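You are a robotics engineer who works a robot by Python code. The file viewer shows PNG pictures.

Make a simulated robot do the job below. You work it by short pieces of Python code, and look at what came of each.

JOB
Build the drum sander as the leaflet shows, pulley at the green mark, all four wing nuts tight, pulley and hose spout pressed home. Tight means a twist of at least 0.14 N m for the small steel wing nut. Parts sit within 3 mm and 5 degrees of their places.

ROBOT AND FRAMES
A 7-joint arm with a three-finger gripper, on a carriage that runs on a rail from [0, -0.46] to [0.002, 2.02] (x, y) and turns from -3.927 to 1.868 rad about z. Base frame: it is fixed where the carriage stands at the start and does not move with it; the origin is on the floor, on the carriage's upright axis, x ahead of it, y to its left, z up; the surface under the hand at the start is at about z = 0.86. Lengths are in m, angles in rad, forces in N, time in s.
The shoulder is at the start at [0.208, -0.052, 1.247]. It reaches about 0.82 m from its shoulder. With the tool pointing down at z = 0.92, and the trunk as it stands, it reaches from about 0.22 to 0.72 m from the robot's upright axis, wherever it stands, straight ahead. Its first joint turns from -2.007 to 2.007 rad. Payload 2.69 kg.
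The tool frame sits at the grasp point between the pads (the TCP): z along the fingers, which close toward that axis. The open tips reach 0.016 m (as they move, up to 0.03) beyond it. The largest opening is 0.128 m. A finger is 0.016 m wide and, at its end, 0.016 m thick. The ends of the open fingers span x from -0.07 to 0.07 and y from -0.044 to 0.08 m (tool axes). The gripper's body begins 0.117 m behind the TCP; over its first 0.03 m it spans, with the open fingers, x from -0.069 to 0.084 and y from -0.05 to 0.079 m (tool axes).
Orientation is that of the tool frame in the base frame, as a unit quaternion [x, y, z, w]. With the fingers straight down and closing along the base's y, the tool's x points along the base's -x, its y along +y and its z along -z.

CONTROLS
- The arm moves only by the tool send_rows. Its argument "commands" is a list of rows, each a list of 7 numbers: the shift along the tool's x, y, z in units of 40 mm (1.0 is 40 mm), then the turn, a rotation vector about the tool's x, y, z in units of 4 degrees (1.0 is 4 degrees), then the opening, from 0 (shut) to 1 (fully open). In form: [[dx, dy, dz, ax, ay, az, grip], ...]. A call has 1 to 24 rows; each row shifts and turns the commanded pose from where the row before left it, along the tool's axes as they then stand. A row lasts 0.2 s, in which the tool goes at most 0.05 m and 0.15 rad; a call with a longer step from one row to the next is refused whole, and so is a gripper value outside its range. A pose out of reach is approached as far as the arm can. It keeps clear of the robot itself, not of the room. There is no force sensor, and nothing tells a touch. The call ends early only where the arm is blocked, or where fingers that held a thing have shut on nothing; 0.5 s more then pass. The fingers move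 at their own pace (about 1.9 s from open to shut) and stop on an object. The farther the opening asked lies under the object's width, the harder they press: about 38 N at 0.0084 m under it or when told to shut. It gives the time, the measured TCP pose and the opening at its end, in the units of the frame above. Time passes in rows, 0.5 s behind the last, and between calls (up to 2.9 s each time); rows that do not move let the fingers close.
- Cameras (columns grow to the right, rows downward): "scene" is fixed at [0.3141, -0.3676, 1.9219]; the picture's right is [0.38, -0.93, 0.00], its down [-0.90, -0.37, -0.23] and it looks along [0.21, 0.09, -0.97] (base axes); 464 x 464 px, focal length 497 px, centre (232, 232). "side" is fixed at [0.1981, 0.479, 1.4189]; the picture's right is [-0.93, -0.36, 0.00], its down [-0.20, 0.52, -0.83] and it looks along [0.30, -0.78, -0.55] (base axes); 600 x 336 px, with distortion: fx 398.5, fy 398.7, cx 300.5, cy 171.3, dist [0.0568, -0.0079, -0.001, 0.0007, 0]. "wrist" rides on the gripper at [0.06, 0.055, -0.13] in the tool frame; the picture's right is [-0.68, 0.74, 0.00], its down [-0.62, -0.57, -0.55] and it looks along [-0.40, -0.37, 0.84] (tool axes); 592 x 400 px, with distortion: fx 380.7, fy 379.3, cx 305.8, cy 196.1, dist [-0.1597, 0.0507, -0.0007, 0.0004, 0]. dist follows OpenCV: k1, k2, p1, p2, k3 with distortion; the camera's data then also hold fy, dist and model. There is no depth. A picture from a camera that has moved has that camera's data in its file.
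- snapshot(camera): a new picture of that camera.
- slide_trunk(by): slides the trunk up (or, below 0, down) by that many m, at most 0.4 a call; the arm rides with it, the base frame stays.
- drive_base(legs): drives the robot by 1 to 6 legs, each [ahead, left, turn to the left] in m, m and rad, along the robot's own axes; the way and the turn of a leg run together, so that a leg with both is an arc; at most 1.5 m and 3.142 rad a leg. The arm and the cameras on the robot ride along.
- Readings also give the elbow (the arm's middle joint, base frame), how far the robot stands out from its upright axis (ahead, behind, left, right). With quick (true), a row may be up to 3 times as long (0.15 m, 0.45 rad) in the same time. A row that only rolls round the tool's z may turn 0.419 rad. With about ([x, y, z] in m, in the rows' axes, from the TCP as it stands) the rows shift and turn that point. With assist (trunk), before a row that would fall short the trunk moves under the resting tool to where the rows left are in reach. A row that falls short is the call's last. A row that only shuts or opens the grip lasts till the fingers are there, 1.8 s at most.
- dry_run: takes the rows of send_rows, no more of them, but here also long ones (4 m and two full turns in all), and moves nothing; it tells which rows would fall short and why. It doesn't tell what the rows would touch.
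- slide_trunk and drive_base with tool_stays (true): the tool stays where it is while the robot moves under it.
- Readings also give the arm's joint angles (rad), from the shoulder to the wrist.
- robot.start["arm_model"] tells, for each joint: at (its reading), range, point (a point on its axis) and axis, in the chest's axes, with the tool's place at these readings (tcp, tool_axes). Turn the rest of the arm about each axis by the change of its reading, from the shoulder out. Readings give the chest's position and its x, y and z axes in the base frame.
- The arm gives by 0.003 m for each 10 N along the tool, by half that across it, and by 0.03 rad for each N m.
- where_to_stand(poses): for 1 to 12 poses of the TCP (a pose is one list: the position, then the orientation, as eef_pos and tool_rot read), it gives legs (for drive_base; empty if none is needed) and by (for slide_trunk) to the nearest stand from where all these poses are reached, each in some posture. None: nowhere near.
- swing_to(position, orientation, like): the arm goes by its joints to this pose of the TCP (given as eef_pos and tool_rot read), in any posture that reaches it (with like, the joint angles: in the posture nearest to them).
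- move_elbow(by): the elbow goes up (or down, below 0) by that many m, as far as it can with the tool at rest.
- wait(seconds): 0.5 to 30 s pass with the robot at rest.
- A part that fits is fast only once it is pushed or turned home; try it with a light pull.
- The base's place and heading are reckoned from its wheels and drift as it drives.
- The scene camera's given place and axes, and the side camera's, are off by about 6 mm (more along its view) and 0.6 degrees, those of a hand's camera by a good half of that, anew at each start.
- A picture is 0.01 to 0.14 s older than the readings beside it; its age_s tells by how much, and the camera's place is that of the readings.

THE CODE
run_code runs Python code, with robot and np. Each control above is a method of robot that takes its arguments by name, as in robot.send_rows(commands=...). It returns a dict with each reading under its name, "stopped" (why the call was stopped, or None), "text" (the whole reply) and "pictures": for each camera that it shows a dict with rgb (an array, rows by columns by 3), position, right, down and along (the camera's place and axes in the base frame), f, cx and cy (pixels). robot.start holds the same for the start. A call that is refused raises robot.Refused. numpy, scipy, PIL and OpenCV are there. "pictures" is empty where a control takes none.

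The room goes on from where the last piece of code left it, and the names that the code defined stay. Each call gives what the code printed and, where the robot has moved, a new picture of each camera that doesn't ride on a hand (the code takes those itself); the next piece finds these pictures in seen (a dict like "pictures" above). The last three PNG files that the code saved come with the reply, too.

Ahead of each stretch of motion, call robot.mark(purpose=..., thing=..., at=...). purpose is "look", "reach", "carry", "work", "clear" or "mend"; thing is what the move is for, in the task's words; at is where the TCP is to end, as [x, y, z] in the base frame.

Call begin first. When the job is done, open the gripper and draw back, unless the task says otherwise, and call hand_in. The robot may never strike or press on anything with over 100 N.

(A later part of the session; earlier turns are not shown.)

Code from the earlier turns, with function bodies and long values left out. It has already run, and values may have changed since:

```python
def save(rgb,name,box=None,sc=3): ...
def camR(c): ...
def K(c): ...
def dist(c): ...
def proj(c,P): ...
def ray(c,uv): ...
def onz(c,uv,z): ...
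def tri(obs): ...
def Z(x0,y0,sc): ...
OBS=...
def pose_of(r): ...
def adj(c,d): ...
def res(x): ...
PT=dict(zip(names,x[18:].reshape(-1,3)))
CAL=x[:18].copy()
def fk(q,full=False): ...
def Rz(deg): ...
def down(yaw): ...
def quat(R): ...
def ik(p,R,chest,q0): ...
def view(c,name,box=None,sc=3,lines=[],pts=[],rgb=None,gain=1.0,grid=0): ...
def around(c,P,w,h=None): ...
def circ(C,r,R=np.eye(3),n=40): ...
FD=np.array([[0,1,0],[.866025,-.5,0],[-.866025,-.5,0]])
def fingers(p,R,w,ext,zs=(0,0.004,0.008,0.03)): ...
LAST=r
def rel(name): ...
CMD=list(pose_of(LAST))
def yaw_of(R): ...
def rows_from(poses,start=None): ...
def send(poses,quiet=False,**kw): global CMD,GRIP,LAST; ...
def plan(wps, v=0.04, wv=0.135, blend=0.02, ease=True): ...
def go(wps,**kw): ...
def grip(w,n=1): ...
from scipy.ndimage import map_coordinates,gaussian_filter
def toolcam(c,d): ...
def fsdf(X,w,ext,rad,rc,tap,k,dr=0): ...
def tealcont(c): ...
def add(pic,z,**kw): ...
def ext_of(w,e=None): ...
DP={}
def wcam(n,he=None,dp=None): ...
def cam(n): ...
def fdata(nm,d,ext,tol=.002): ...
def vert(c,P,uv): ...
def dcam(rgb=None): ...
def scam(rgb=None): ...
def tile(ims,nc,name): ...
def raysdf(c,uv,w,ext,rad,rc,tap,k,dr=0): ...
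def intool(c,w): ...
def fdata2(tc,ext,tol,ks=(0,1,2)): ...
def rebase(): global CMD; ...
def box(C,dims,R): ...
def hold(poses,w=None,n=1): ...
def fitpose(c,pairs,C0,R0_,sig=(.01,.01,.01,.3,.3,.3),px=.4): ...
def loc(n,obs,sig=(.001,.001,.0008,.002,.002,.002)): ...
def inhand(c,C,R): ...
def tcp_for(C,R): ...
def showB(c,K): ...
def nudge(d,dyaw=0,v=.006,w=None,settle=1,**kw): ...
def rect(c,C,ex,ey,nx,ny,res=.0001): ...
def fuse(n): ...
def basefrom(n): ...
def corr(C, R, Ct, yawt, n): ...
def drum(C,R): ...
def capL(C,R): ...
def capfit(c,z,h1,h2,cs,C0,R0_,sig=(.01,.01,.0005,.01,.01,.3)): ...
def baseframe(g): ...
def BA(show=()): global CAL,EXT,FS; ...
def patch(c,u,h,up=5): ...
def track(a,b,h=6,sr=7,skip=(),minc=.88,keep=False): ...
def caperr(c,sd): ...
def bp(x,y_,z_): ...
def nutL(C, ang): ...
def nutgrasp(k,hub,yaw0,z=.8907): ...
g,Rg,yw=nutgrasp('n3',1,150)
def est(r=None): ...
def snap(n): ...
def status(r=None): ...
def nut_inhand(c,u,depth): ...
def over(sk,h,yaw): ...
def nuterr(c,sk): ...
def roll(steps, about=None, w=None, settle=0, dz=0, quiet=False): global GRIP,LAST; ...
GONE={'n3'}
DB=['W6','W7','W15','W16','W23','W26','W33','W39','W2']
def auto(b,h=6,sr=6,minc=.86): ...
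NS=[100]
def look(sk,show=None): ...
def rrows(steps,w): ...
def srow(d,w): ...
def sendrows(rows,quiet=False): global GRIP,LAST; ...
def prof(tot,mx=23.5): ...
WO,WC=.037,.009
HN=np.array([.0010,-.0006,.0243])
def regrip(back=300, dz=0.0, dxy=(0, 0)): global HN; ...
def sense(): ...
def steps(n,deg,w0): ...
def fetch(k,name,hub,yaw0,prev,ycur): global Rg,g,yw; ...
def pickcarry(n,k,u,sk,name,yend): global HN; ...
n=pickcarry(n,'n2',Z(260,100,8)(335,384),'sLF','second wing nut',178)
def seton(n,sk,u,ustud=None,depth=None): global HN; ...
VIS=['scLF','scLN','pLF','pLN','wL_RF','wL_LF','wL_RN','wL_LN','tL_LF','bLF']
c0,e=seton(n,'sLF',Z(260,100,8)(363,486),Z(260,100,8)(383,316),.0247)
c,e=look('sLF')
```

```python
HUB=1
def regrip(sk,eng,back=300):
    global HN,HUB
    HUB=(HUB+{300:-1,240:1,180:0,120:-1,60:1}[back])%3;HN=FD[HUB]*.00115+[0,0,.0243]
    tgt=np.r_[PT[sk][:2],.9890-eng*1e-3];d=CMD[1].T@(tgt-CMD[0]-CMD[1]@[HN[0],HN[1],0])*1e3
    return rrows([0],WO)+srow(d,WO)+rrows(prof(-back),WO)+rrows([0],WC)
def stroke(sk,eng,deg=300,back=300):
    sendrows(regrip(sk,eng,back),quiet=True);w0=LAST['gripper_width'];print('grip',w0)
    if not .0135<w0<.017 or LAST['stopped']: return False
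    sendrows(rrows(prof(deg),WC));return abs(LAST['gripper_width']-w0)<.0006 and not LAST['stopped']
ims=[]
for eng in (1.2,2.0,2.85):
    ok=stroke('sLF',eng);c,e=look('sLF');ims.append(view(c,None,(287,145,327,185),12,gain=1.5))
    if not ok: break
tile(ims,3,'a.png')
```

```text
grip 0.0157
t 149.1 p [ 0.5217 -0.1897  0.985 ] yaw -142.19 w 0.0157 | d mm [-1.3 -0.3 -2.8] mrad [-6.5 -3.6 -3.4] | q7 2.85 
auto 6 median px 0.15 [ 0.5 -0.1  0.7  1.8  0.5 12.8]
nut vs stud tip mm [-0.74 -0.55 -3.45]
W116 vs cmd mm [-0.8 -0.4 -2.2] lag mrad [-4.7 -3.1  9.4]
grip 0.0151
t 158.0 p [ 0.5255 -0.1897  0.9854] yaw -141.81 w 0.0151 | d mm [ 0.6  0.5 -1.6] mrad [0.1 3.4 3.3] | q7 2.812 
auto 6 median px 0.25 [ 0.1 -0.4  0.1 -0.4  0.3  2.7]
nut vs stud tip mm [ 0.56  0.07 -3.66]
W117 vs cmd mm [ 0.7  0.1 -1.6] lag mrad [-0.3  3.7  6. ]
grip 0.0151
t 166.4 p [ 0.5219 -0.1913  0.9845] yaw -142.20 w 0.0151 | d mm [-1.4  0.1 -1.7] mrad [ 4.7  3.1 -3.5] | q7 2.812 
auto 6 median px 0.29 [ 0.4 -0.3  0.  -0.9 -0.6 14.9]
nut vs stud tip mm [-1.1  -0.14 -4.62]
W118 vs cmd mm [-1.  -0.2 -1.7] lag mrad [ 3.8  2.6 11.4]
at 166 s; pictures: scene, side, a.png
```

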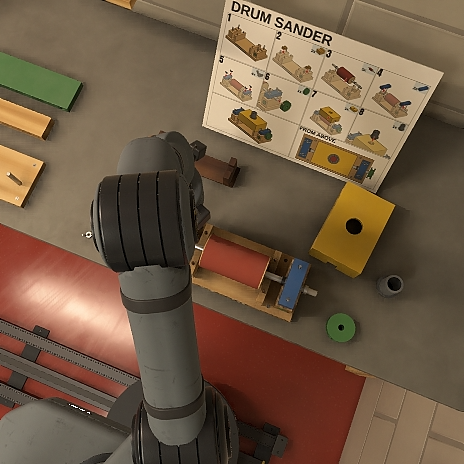

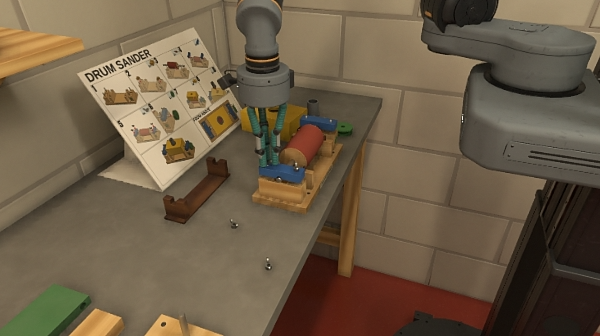

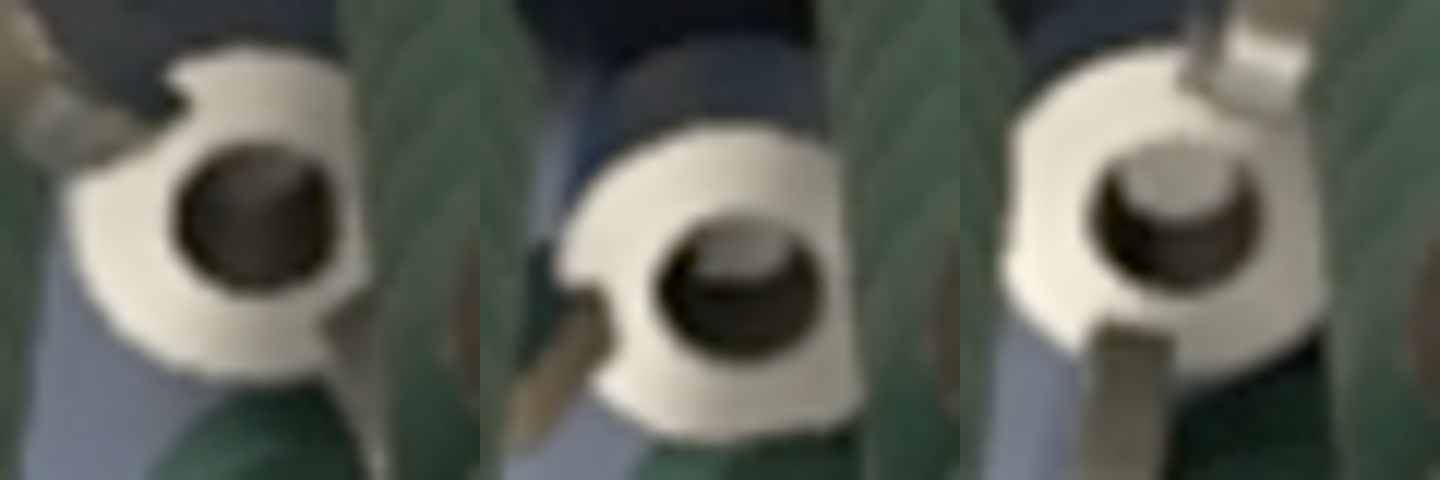

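```python
ims=[view(cam('W108'),None,(287,145,327,185),12,gain=1.5)]
for eng in (2.6,3.4):
    ok=stroke('sLF',eng);c,e=look('sLF');ims.append(view(c,None,(287,145,327,185),12,gain=1.5))
    if not ok: break
tile(ims,3,'a.png')
```

```text
grip 0.0159
t 175.3 p [ 0.522  -0.1895  0.9855] yaw -142.23 w 0.0159 | d mm [-1.  -0.1 -0.9] mrad [-7.3 -3.1 -3.9] | q7 2.852 
auto 6 median px 0.21 [ 0.4 -0.2  0.2  1.   0.7  8.3]
nut vs stud tip mm [-0.62 -0.44 -3.38]
W119 vs cmd mm [-0.7 -0.3 -0.7] lag mrad [-6.3 -2.4  4.4]
grip 0.0156
t 184.0 p [ 0.5251 -0.1918  0.9834] yaw -142.06 w 0.0148 | d mm [ 0.2 -1.6 -2.2] mrad [-4.8 -0.9 -1.1] | q7 2.834 
auto 6 median px 0.24 [ 0.3 -0.7  0.1 -0.5  0.3  3.6]
nut vs stud tip mm [ 0.48 -2.5  -5.64]
W120 vs cmd mm [ 0.5 -2.4 -2.1] lag mrad [-5.3 -0.6  2.4]
at 184 s; pictures: scene, side, a.png
```

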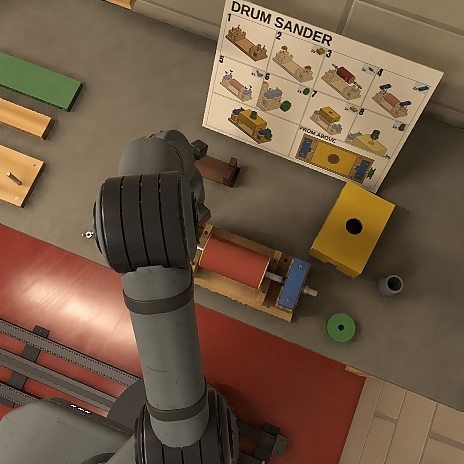

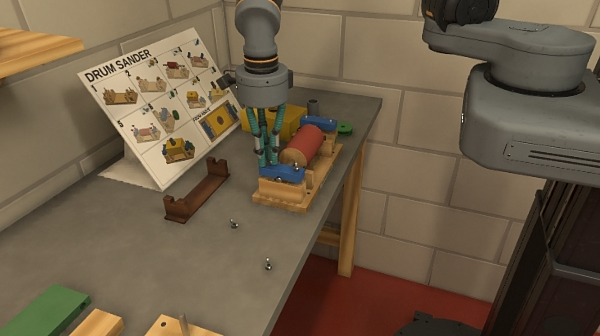

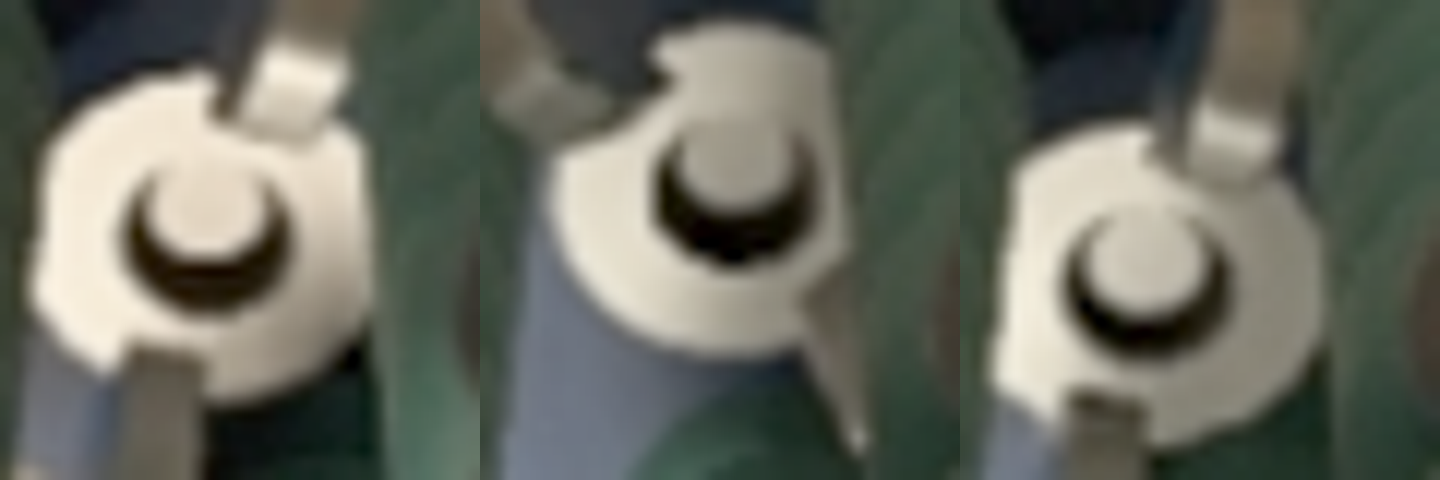

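```python
def lagv(sk):
    c,e=look(sk);return c
old=HN.copy();HUB=1;HN=FD[HUB]*.00115+[0,0,.0243];ims=[view(c,None,(270,130,340,205),7,gain=1.4)]
sendrows(srow((old-HN)*1e3+[0,0,1.5],WC)+rrows([6,6,0],WC));c=lagv('sLF');ims.append(view(c,None,(270,130,340,205),7,gain=1.4))
tile(ims,2,'a.png')
```

```text
t 185.2 p [ 0.5237 -0.1932  0.9837] yaw -152.44 w 0.0157 | d mm [ 0.6 -1.9 -0.4] mrad [-0.1 -2.7 27.1] | q7 2.985 
auto 10 median px 0.15 [ 1.  -1.2  0.1  0.5 -0.1  1.2]
nut vs stud tip mm [ 1.67 -3.13 -5.24]
W121 vs cmd mm [ 1.6 -3.2 -0.2] lag mrad [ 0.4 -2.7 28.3]
at 185 s; pictures: scene, side, a.png
```

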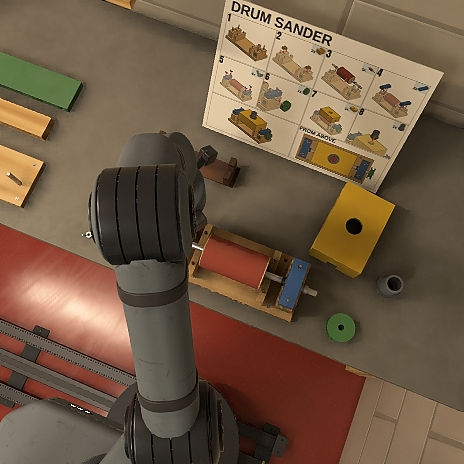

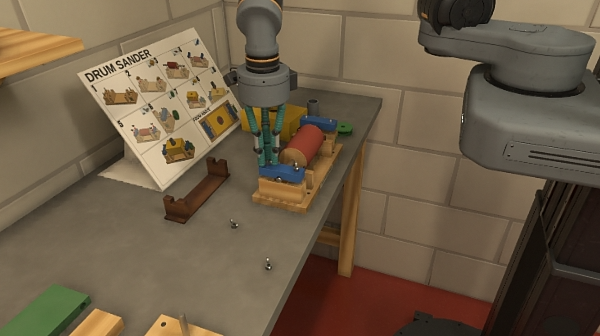

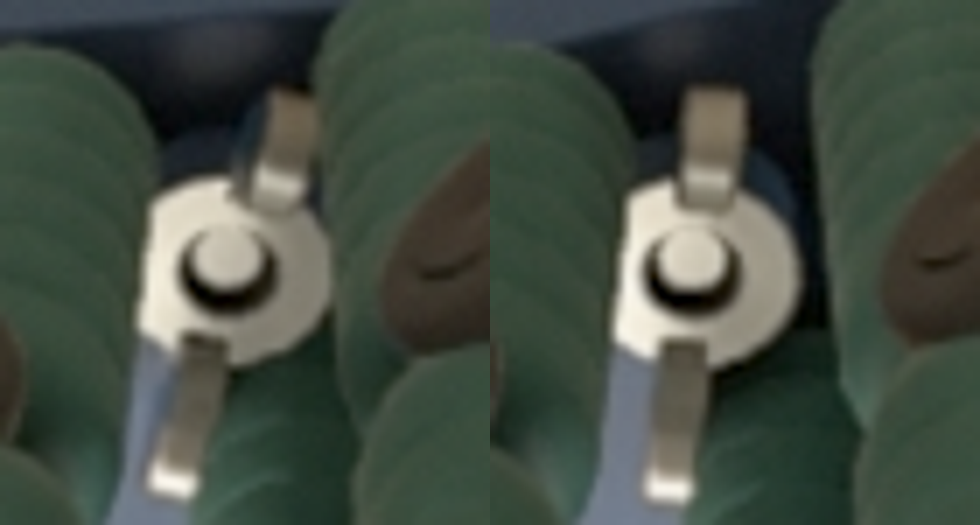

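```python
n=fetch('n1','third wing nut',1,30,'second wing nut',-154)
d=dcam(robot.snapshot(camera='side')['pictures']['side']['rgb']);view(d,'b.png',(250,150,320,200),10)
```

```text
t 191.9 p [ 0.5528 -0.0741  0.9095] yaw 31.08 w 0.0254 | d mm [-0.6  0.3 -1.2] mrad [-3.   1.   4.9] | q7 -0.063 
W122
a.png Z(260,100,8)
b.png Z(250,150,10)
at 192 s; pictures: scene, side, a.png, b.png
```

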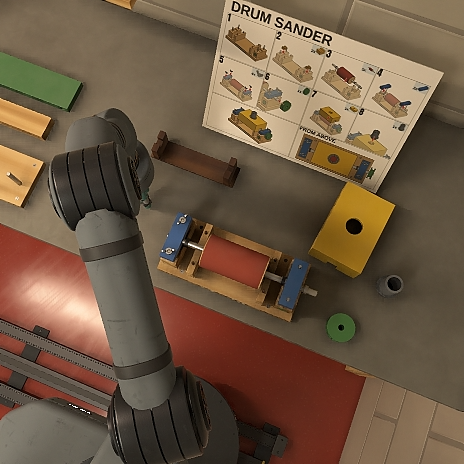

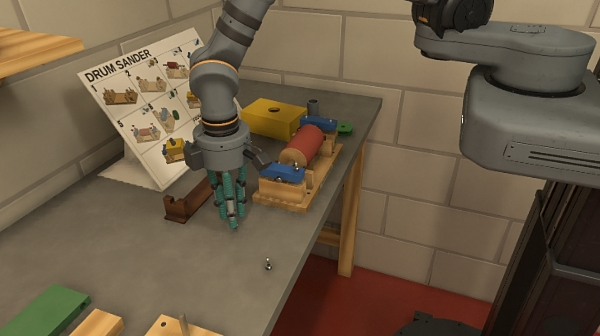

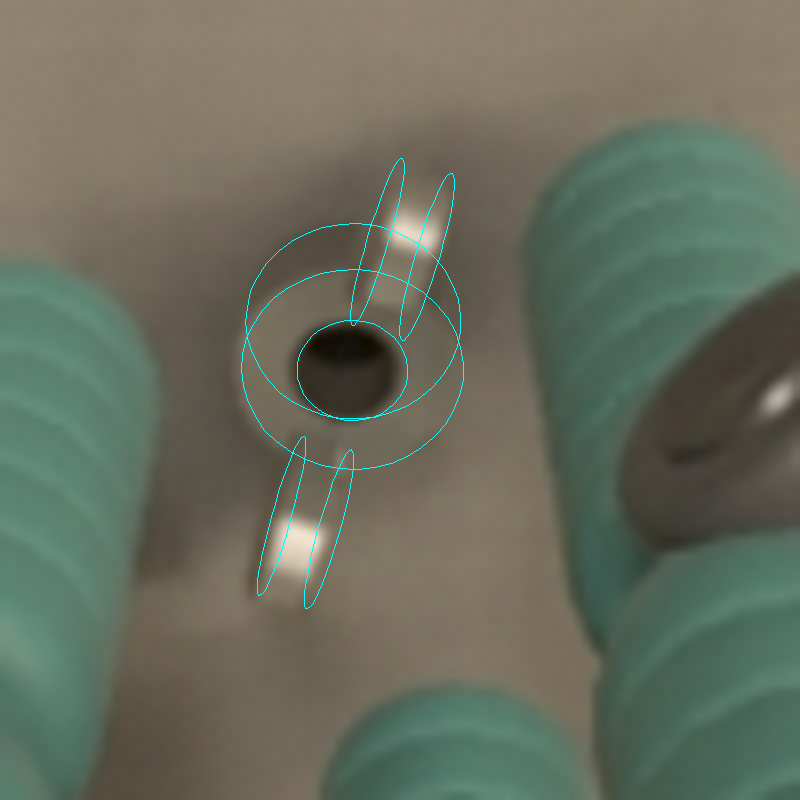

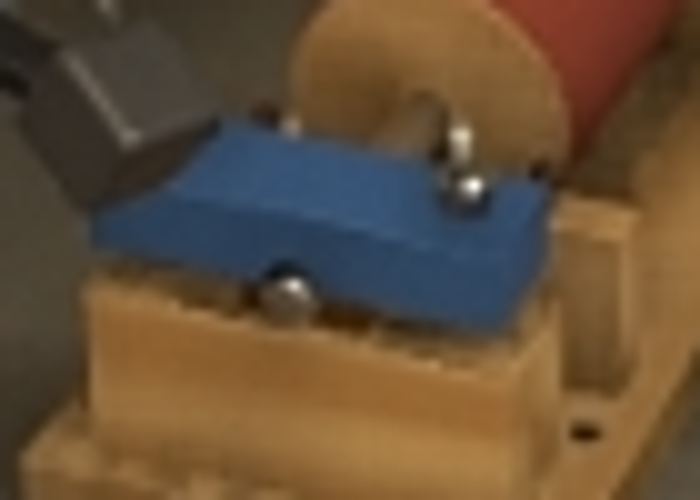

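```python
n=pickcarry(n,'n1',Z(260,100,8)(345,374),'sRF','third wing nut',142)
```

```text
loc W122 [-0.09  0.46 -0.01  0.08  0.02 -0.  ] res [ 0. -0.]
t 194.1 p [ 0.5533 -0.0747  0.8914] yaw 31.07 w 0.0153 | d mm [-0.1 -0.4  0.7] mrad [-3.1  1.   4.8] | q7 -0.056 
t 198.1 p [ 0.5225 -0.4406  1.0084] yaw 141.79 w 0.0153 | d mm [ 0.2 -0.2 -0.5] mrad [-2.6  0.2 -3.7] | q7 -2.688 
auto 4 median px 0.24 [ 0.4  0.1  0.   2.  -0.3  0.5]
W123 [ 0.0008 -0.0008  0.024 ]
nut vs stud tip mm [ 0.6  -0.13 19.55]
a.png Z(260,100,8)
b.png Z(60,0,2.5)
at 198 s; pictures: scene, side, a.png, b.png
```

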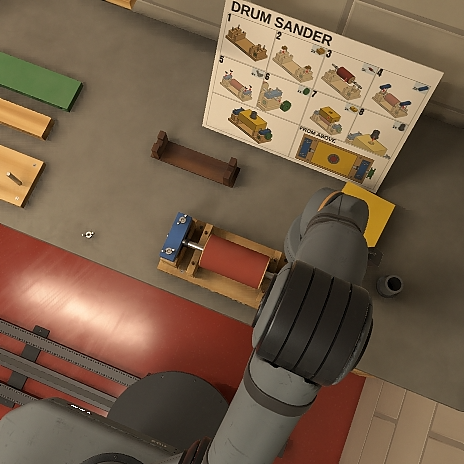

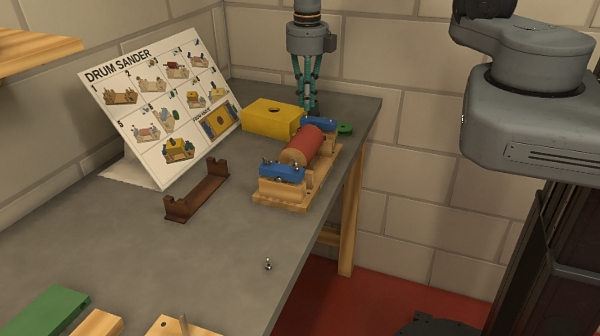

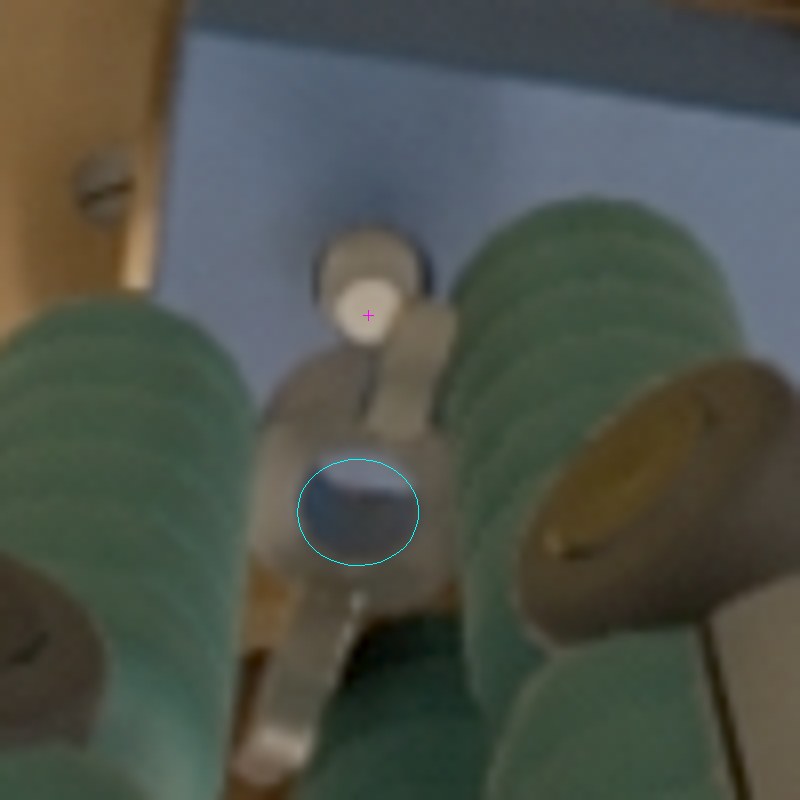

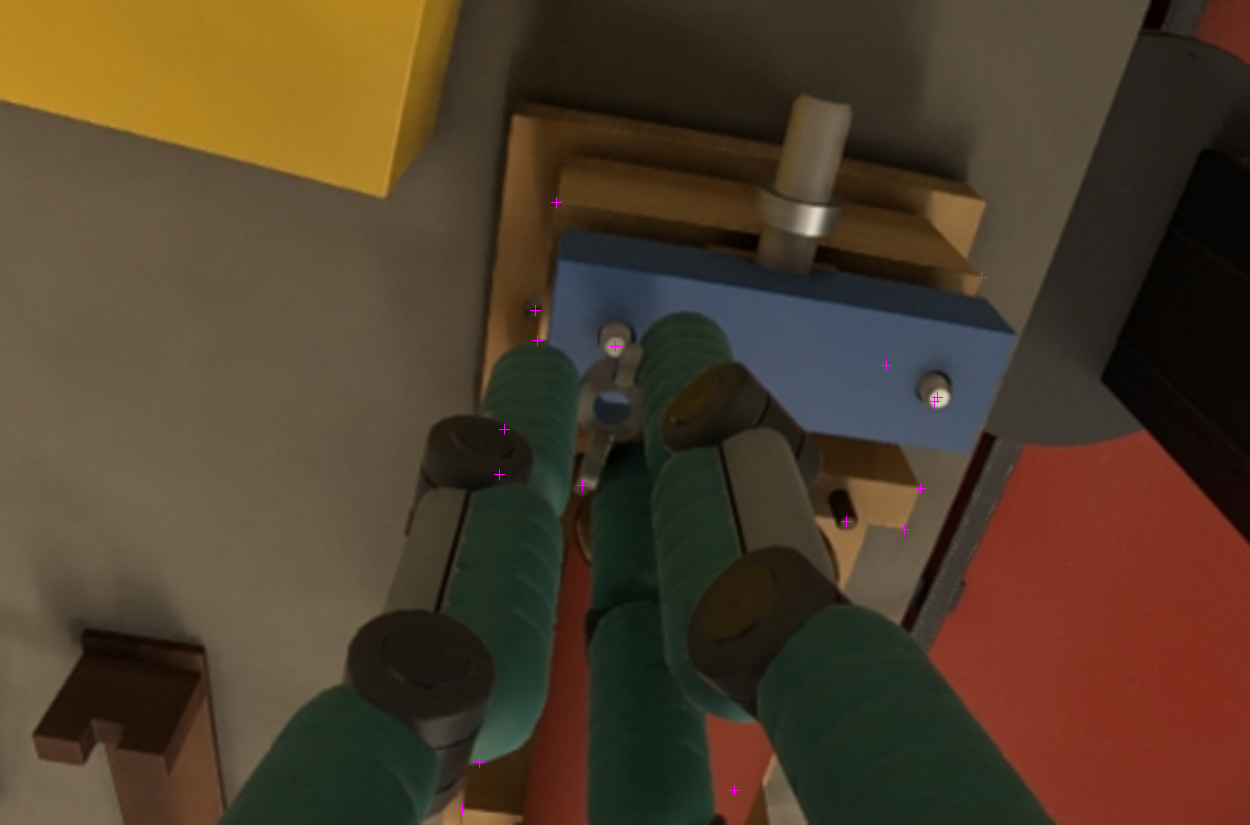

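```python
y=Z(60,0,2.5)
c=loc(n,[('h1',y(385,198)),('bRN',y(985,202)),('tR_RN',y(981,277)),('wR_RN',y(919,487)),('wR_LN',y(903,528)),('pRN',y(846,520)),('sRN',y(937,396)),(np.r_[PT['sRF'][:2],.9582],Z(260,100,8)(368,311))])
VIS=[]
c0,e=seton(n,'sRF',Z(260,100,8)(357,505),Z(260,100,8)(368,311),.0244)
def first(sk,name,e,deg=320):
    if np.hypot(e[0],e[1])<.9 and e[2]<.5:
        robot.mark(purpose='work',thing=name,at=list(CMD[0]-[0,0,.003]))
        sendrows(rrows(prof(deg),WC));c,e1=look(sk)
        up=(c['p']-CMD[0])[2]*1e3+1.8
        sendrows(srow([0,0,-up/2],WC)*2);c,e2=look(sk);print('rose',e2[2]-e1[2])
        tile([view(k,None,(280,138,330,192),10,gain=1.5) for k in (c0,c)],2,'a.png')
first('sRF','third wing nut',e)
```

```text
loc W123 [ 0.54 -0.08  1.    0.78  0.4  -0.42] res [-0.3 -0.4  0.1  0.3 -0.4 -0.3  0.3  0.2  0.4 -0.  -0.1  0.2 -0.2 -0.   0.2  0.1]
[ 0.0011 -0.0006  0.0244]
nut vs stud tip mm [ 0.76 -0.55 20.15]
t 199.2 p [ 0.5218 -0.4397  0.9902] yaw 141.78 w 0.0153 | d mm [-0.3  0.3 -0.5] mrad [-3.2  0.2 -3.8] | q7 -2.667 
tracked 7
loc W124 [ 0.42 -0.2   0.89  0.97  1.16 -0.83] res [-0.1 -0.   0.   0.1 -0.   0.3 -0.3 -0.  -0.1 -0.4  0.3  0.1  0.4  0.1]
nut vs stud tip mm [0.09 0.11 1.86]
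t 200.1 p [ 0.5226 -0.4396  0.9881] yaw 141.85 w 0.0153 | d mm [0.4 0.4 1.4] mrad [-4.2 -7.  -2.6] | q7 -2.662 
tracked 7
loc W125 [-0.23 -0.1   0.89  1.37  2.37 -1.44] res [-0.2  0.  -0.   0.2  0.1  0.3 -0.5 -0.2  0.  -0.5  0.3  0.2  0.4  0.2]
nut vs stud tip mm [ 0.35  0.34 -0.22]
[0.1782 0.3199 2.2715]
t 203.5 p [ 0.5212 -0.4404  0.987 ] yaw -177.78 w 0.0153 | d mm [-1.2  0.4  0.3] mrad [ 3.3 -2.6  3.9] | q7 2.717 
auto 7 median px 0.28 [ 0.5 -0.   0.3  0.1 -0.  15.1]
nut vs stud tip mm [-0.65  0.61 -1.84]
W126 vs cmd mm [-0.8  0.4  0.7] lag mrad [ 3.4 -2.6 19. ]
t 204.0 p [ 0.5214 -0.4405  0.9875] yaw -177.77 w 0.0153 | d mm [-1.   0.3 -1.7] mrad [ 3.  -1.9  4.1] | q7 2.717 
auto 7 median px 0.22 [ 0.3  0.1  0.1 -0.6  0.2 -2.1]
nut vs stud tip mm [-0.59  0.53 -1.63]
W127 vs cmd mm [-0.7  0.4 -1.6] lag mrad [ 2.4 -1.7  2. ]
rose 0.21417253373190448
at 204 s; pictures: scene, side, a.png
```

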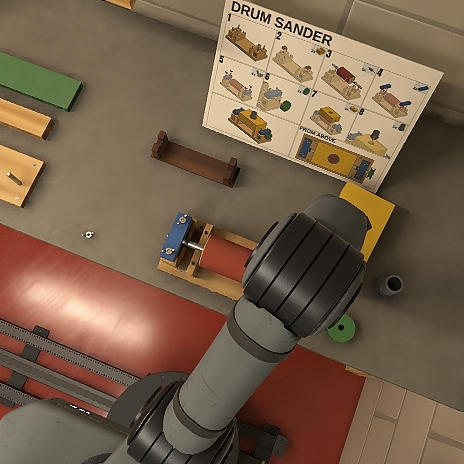

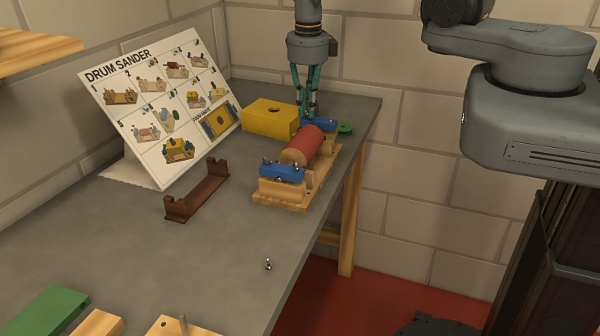

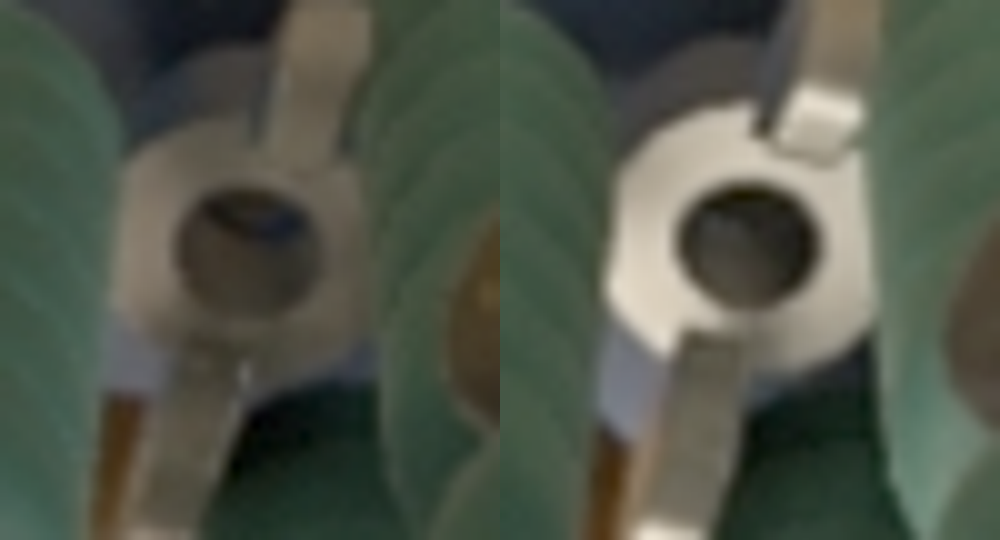

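```python
def studdepth(c):
    tc=toolcam(c,CAL[12:18]);a=gaussian_filter((c['rgb'].astype(float).mean(2)/255),.4)
    def score(C,r,t,sg):
        d=np.c_[np.cos(t),np.sin(t),0*t];f=lambda rr:(lambda u:map_coordinates(a,[u[:,1]-.5,u[:,0]-.5],order=1))(proj(tc,C+d*rr))
        return sg*(f(r+.00028)-f(r-.00028)).mean()
    az=np.radians(41.6+180);t=az+np.linspace(-2.1,2.1,36)
    from scipy.optimize import minimize
    G=[(x,y) for x in np.arange(-.004,.004,.0003) for y in np.arange(-.004,.004,.0003)];x0=max(G,key=lambda v:score(np.r_[v,.0243],.0032,t,1))
    r=minimize(lambda v:-score(np.r_[v*1e-3,.0243],.0032,t,1),np.array(x0)*1e3,method='Nelder-Mead');C=np.r_[r.x*1e-3,.0243]
    D=np.arange(.0008,.0056,.00002);sc=[score(C+[0,0,d],.0021,az+np.linspace(-1,1,15),-1) for d in D];return D[np.argmax(sc)]*1e3,max(sc),C[:2]*1e3
for k,rem in [('W104',778),('W105',778),('W106',478),('W107',178),('W108',178),('W109',0),('W117',835),('W118',535),('W119',235),('W120',0),('W121',0)]:
    d,sc,C=studdepth(cam(k));print(k,rem,'%.2f %.2f'%(d,d-rem/360),round(sc,2),C.round(1))
HUB=1;ims=[]
for eng in (1.5,2.3,3.1):
    ok=stroke('sRF',eng);c,e=look('sRF');print(studdepth(c));ims.append(view(c,None,(287,145,327,185),12,gain=1.5))
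    if not ok: break
tile(ims,3,'a.png')
```

```text
W104 778 4.48 2.32 0.15 [ 0.7 -1.3]
W105 778 4.72 2.56 0.09 [-1.2  1.2]
W106 478 3.92 2.59 0.19 [-1.4  1.1]
W107 178 2.58 2.09 0.29 [-0.8 -2.9]
W108 178 2.58 2.09 0.4 [ 0.6 -1.4]
W109 0 2.56 2.56 0.08 [0.7 0.9]
W117 835 4.56 2.24 0.11 [-2.3 -1.4]
W118 535 4.08 2.59 0.18 [ 0.9 -0.6]
W119 235 2.88 2.23 0.22 [0.7 1.3]
W120 0 1.92 1.92 0.3 [-0.4 -3.3]
W121 0 2.06 2.06 0.34 [ 0.5 -4.6]
grip 0.0156
t 212.4 p [ 0.5241 -0.4394  0.9863] yaw -178.25 w 0.0156 | d mm [ 0.8 -0.3 -1.2] mrad [-4.9 -5.9 -4.3] | q7 2.747 
auto 7 median px 0.26 [ 0.2  0.5 -0.1 -1.1  0.4 18.7]
nut vs stud tip mm [ 1.16  0.07 -2.87]
W128 vs cmd mm [ 1.   0.2 -1.3] lag mrad [-6.  -5.5 14.3]
(np.float64(4.880000000000011), np.float64(0.05696608642892294), array([-1.8148,  0.7506]))
grip 0.0153
t 220.7 p [ 0.5244 -0.4416  0.9855] yaw -177.99 w 0.0143 | d mm [-0.  -0.9 -1.2] mrad [2.1 2.9 0.2] | q7 2.731 
auto 7 median px 0.30 [ 0.3 -0.2 -0.1 -1.6  0.3 15.5]
nut vs stud tip mm [ 0.16 -1.08 -3.75]
W129 vs cmd mm [ 0.2 -1.1 -1.4] lag mrad [ 0.5  3.2 15.6]
(np.float64(3.780000000000008), np.float64(0.18161551223647832), array([-1.6712, -2.08  ]))
at 221 s; pictures: scene, side, a.png
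```

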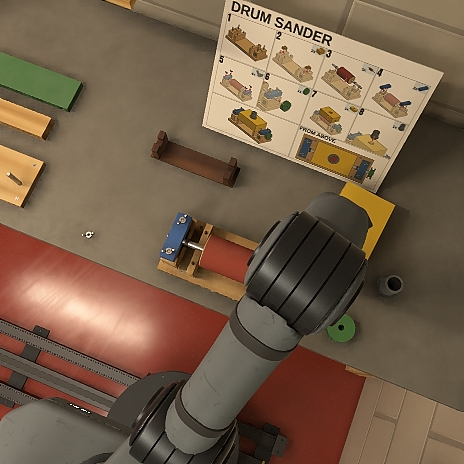

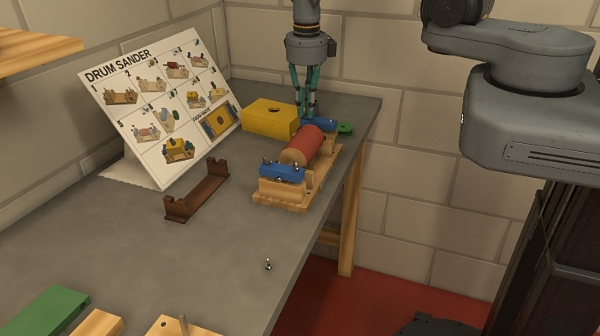

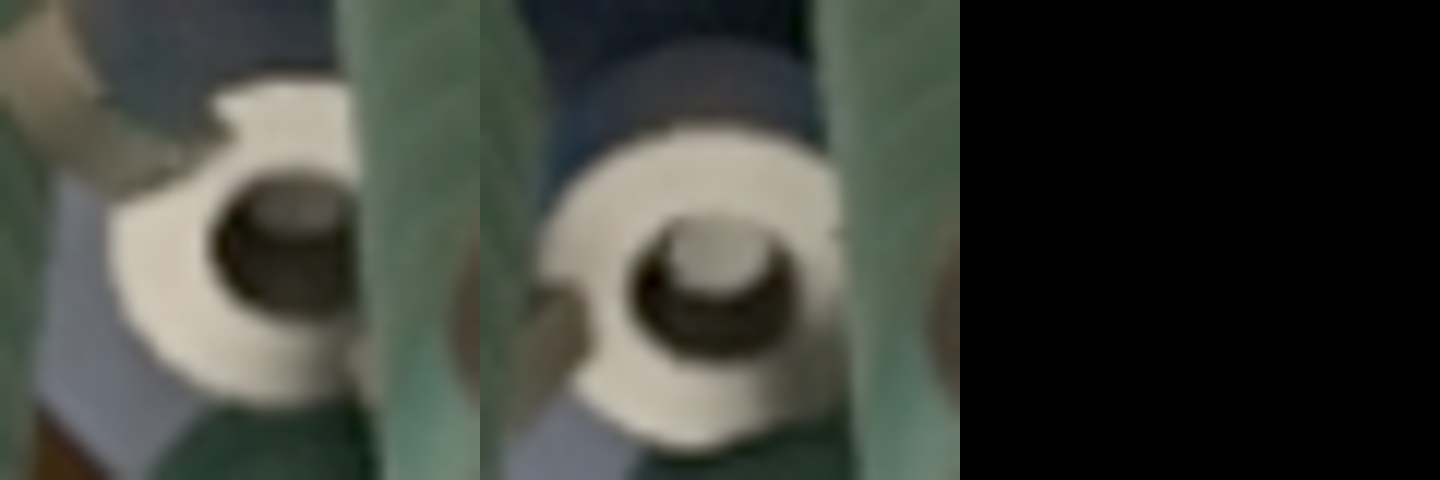

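```python
def finish(sk,rem):
    back=240 if rem<185 else 300
    sendrows(regrip(sk,4.6-rem/360,back),quiet=True);w0=LAST['gripper_width'];print('grip',w0)
    if not .0135<w0<.017: return
    c0,_=look(sk);d,sc,_=studdepth(c0);print('depth',d,sc)
    if sc>.25: rem=.4*rem+.6*(d-2.07)*360
    done=max(rem-50,0)
    if done: sendrows(rrows(prof(done),WC))
    while done<back+5:
        lag,w,d=sense();print('%.0f lag %.1f w %.1f'%(done,lag,w),d.round(1))
        if lag>11 or LAST['stopped']: break
        st=4 if lag>7 else 8;sendrows(rrows([st],WC),quiet=True);done+=st
    c,_=look(sk);print(studdepth(c));tile([view(k,None,(270,130,340,205),8,gain=1.4) for k in (c0,c)],2,'a.png')
ok=stroke('sRF',3.1);c,e=look('sRF');d,sc,_=studdepth(c);print(d,sc)
rem=.5*200+.5*(d-(2.1 if sc>.25 else 2.3))*360;print(rem)
finish('sRF',rem)
```

```text
grip 0.0153
t 229.6 p [ 0.5215 -0.4408  0.9841] yaw -177.95 w 0.0153 | d mm [-0.9  0.1 -1.8] mrad [ 3.9 -4.   0.8] | q7 2.744 
auto 7 median px 0.21 [ 0.4 -0.1  0.2 -1.2  0.3 -1.6]
nut vs stud tip mm [-0.37  0.03 -4.87]
W130 vs cmd mm [-0.5 -0.  -1.7] lag mrad [ 2.7 -3.7 -0.8]
2.9000000000000052 0.26807781007597037
244.00000000000094
grip 0.0159
auto 8 median px 0.15 [-0.2 -0.5 -0.1  0.1  0.1 -1.1]
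nut vs stud tip mm [ 0.06 -0.39 -3.16]
W131 vs cmd mm [ 0.1 -0.4  0.9] lag mrad [-1.1  0.4  5.9]
depth 3.2600000000000064 0.03892333651283585
t 237.7 p [ 0.5215 -0.4403  0.9849] yaw -72.15 w 0.0159 | d mm [-0.8  0.3 -0.2] mrad [ 1.9 -6.1 -2.6] | q7 0.972 
194 lag -2.6 w 15.9 [-0.8  0.3 -0.2]
202 lag 1.7 w 15.9 [-0.3 -0.   0.1]
210 lag 2.6 w 15.9 [-0.4  0.7 -0.2]
218 lag 4.8 w 15.9 [-0.9  0.3 -0.5]
226 lag 12.2 w 15.9 [-0.4  0.1 -0.2]
auto 5 median px 0.53 [ 0.6  0.3  0.6 -0.8 -2.4  8.8]
nut vs stud tip mm [ 0.34  0.27 -3.68]
W132 vs cmd mm [0.2 0.3 0.3] lag mrad [-3.2 -5.9 21. ]
(np.float64(2.2000000000000037), np.float64(0.08795541151575703), array([-0.3636,  1.2516]))
at 240 s; pictures: scene, side, a.png
```

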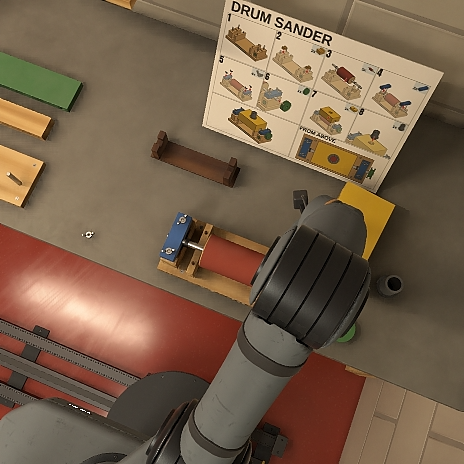

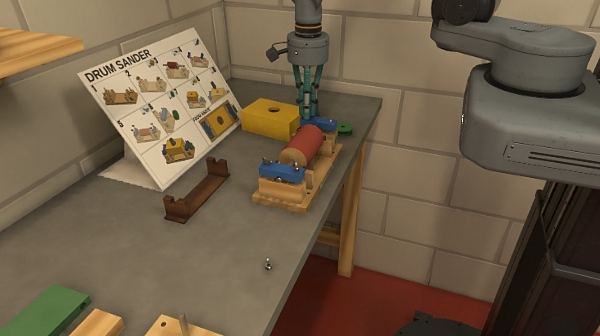

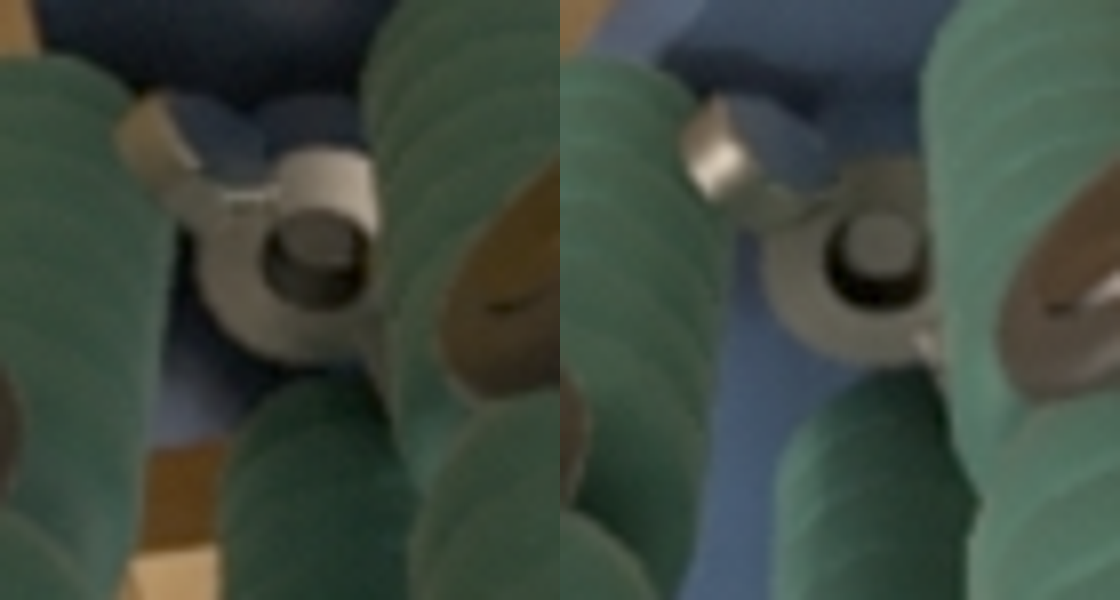

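```python
sendrows(rrows([6,0],WC));c,_=look('sRF');view(c,'a.png',(270,130,340,205),8,gain=1.4)
```

```text
t 240.6 p [ 0.5217 -0.4403  0.9848] yaw -108.96 w 0.0163 | d mm [-0.6 -0.5 -0.3] mrad [-0.6  0.5 18.1] | q7 1.611 
auto 5 median px 0.42 [ 0.7  0.8  0.4 -1.6 -1.9  5.8]
nut vs stud tip mm [ 0.14  0.36 -3.93]
W133 vs cmd mm [0.1 0.4 0.1] lag mrad [-2.2 -1.4 23.9]
a.png Z(270,130,8)
at 241 s; pictures: scene, side, a.png
```

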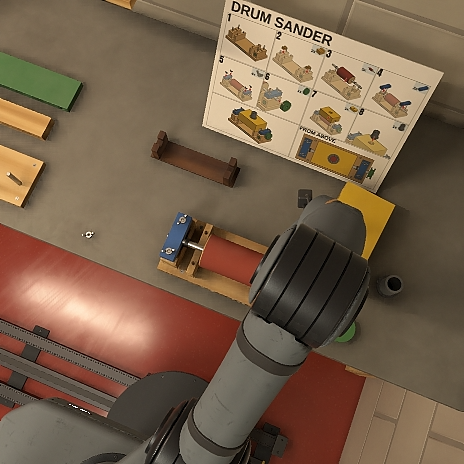

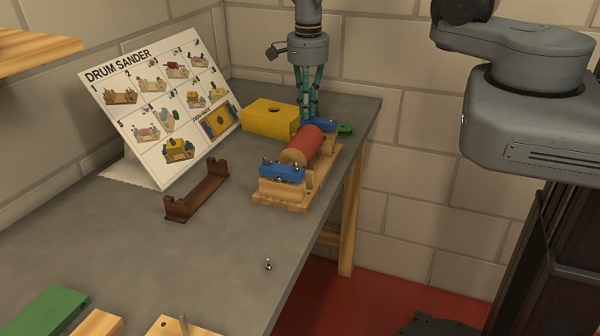

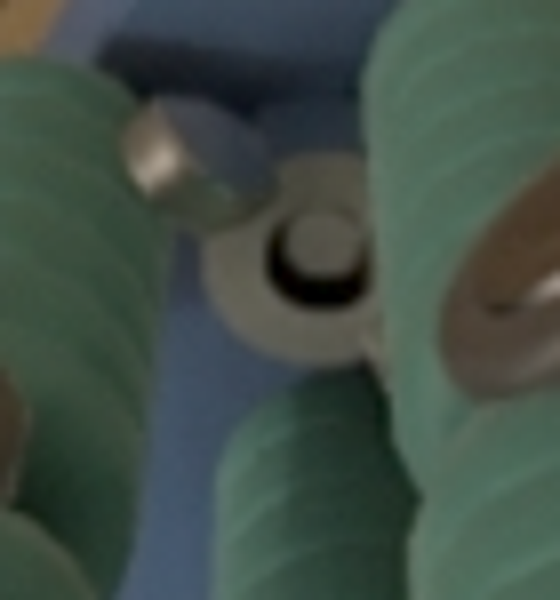

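```python
n=fetch('n4','fourth wing nut',1,0,'third wing nut',-110)
```

```text
t 245.0 p [0.4389 0.0042 0.9106] yaw 3.05 w 0.0257 | d mm [-0.5  0.1 -0.1] mrad [-2.   4.8  1.5] | q7 0.764 
W134
a.png Z(260,100,8)
at 245 s; pictures: scene, side, a.png
```

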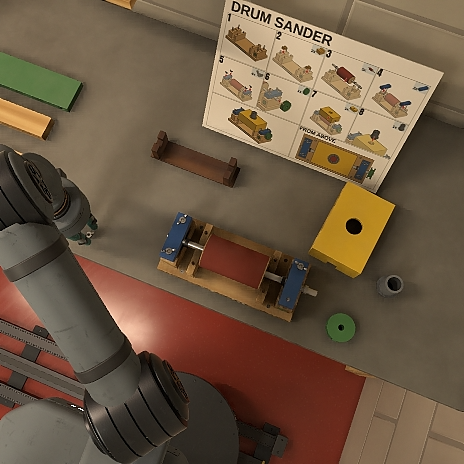

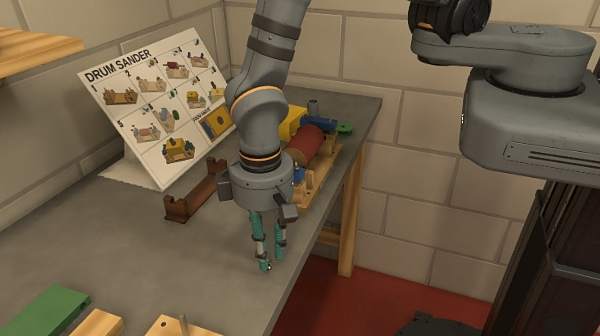

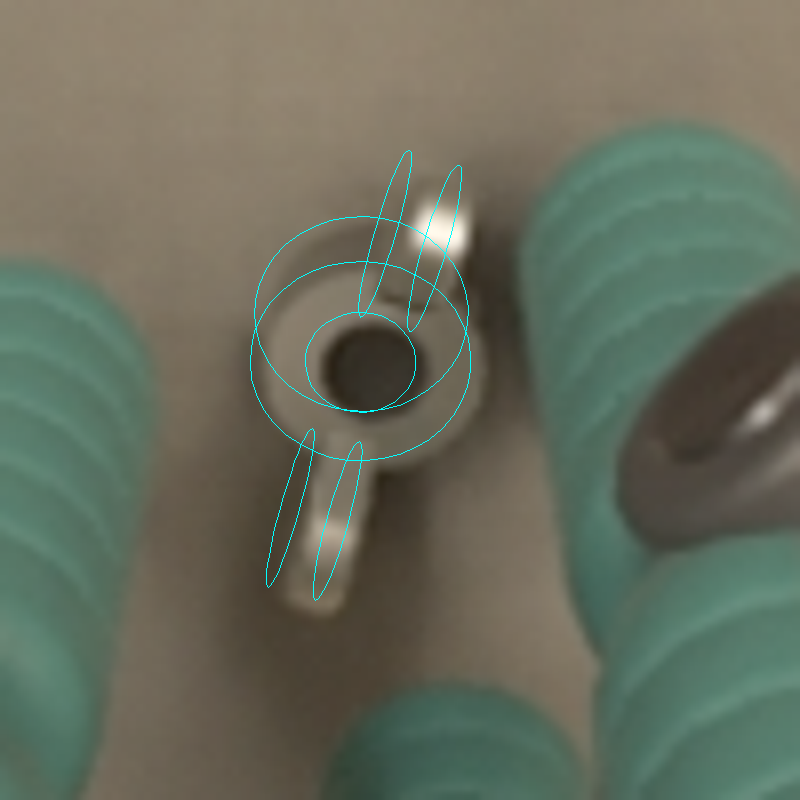

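```python
n=pickcarry(n,'n4',Z(260,100,8)(375,371),'sRN','fourth wing nut',142)
```

```text
loc W134 [-0.92 -0.32 -0.02 -0.05  0.14 -0.  ] res [-0.1 -0. ]
t 247.0 p [0.4405 0.0037 0.8896] yaw 2.88 w 0.0151 | d mm [ 1.2 -0.4 -1.1] mrad [-1.6  3.3 -1.4] | q7 0.771 
t 251.7 p [ 0.4544 -0.4407  1.0064] yaw 141.77 w 0.0151 | d mm [ 0.1 -0.4 -1.5] mrad [ 0.3 -1.3 -4.1] | q7 -2.641 
auto 6 median px 0.23 [-0.2  0.4  0.2 -1.9 -1.8 -1.7]
W135 [ 0.0008 -0.0008  0.0232]
nut vs stud tip mm [-0.01  0.01 18.69]
a.png Z(260,100,8)
b.png Z(60,0,2.5)
at 252 s; pictures: scene, side, a.png, b.png
```

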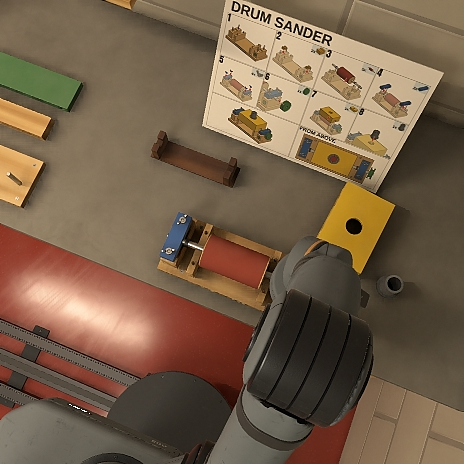

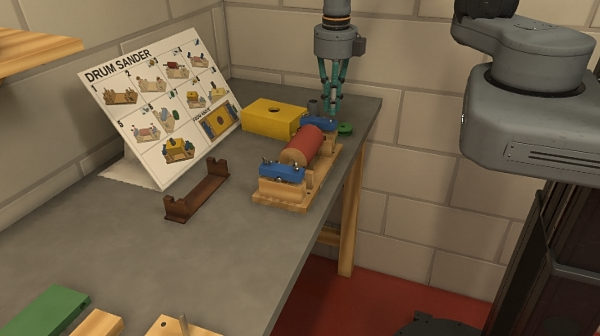

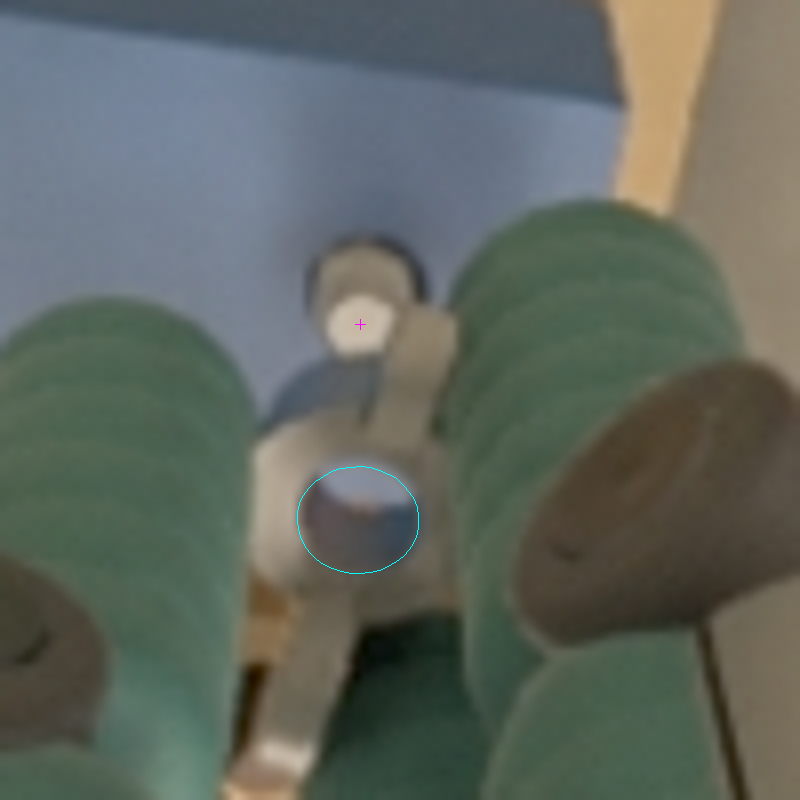

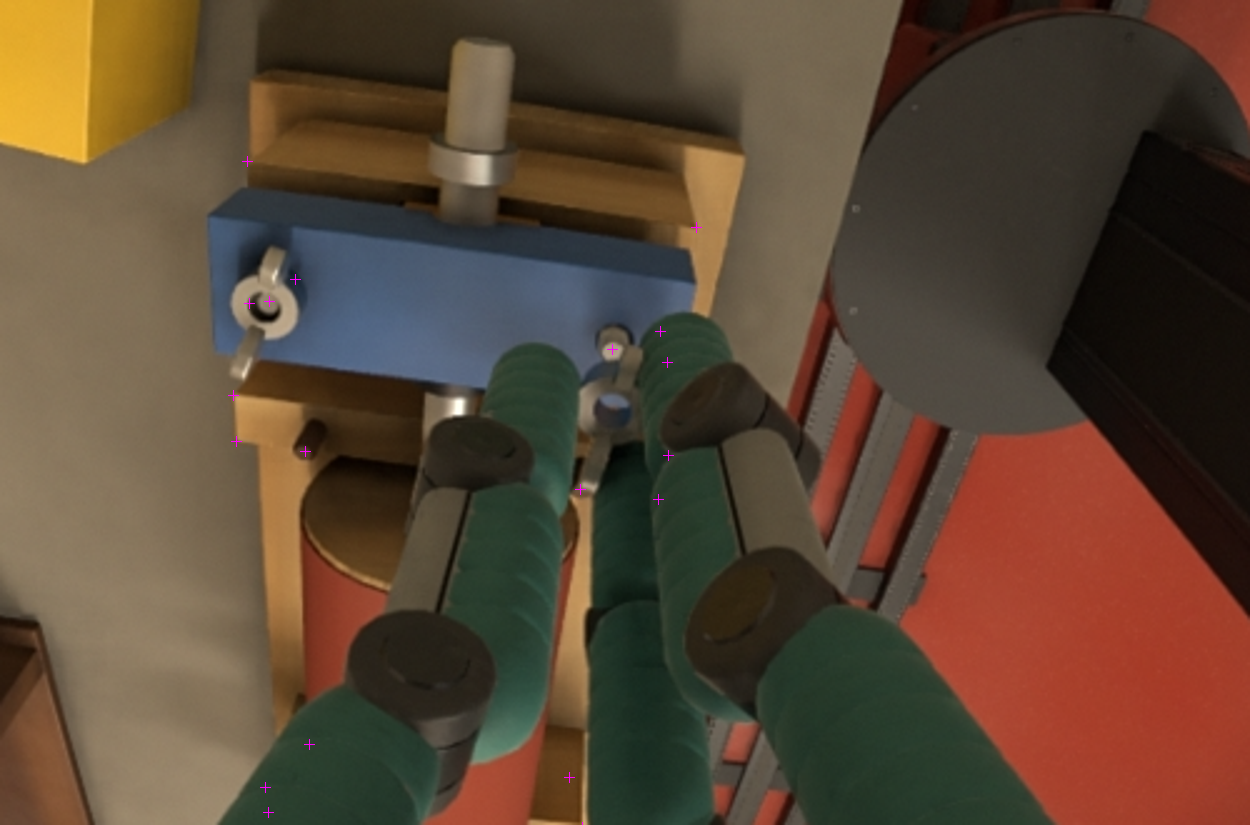

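```python
print(n, NS, HUB, CMD)
status()
```

```text
W135 [135] 0 [array([ 0.4543, -0.4403,  1.008 ]), array([[ 0.788 , -0.6157,  0.    ],
       [-0.6157, -0.788 ,  0.    ],
       [ 0.    ,  0.    , -1.    ]])]
t 251.7 p [ 0.4544 -0.4407  1.0064] yaw 141.77 w 0.0151 | d mm [ 0.1 -0.4 -1.5] mrad [ 0.3 -1.3 -4.1] | q7 -2.641
at 252 s; pictures: none, as the robot has not moved
```

```python
y=Z(60,0,2.5);z=Z(260,100,8)
c=loc(n,[('h1',y(87,164)),('bRN',y(745,155)),('tR_RN',y(696,227)),('tR_RF',y(247,161)),('wR_RF',y(235,395)),('wR_LF',y(237,441)),('pRF',y(305,451))])
print(proj(c,PT['sRN']),z(360,325),z(359,513))
tile([view(c,None,(260,100,350,200),7,gain=1.4,pts=[PT['sRN']]),view(c,None,(60,0,460,280),2.5,pts=[PT[k] for k in PT if k[0] in 'stpwbh'])],2,'a.png')
```

```text
loc W135 [-0.12  0.14  0.78  0.56 -0.35 -2.23] res [-0.6 -0.7 -0.   0.5  0.  -0.1  0.3  0.3 -0.3  0.   0.1  0.1  0.4 -0.1]
[[305.0647 139.5404]] [305.    140.625] [304.875 164.125]
at 252 s; pictures: a.png
```

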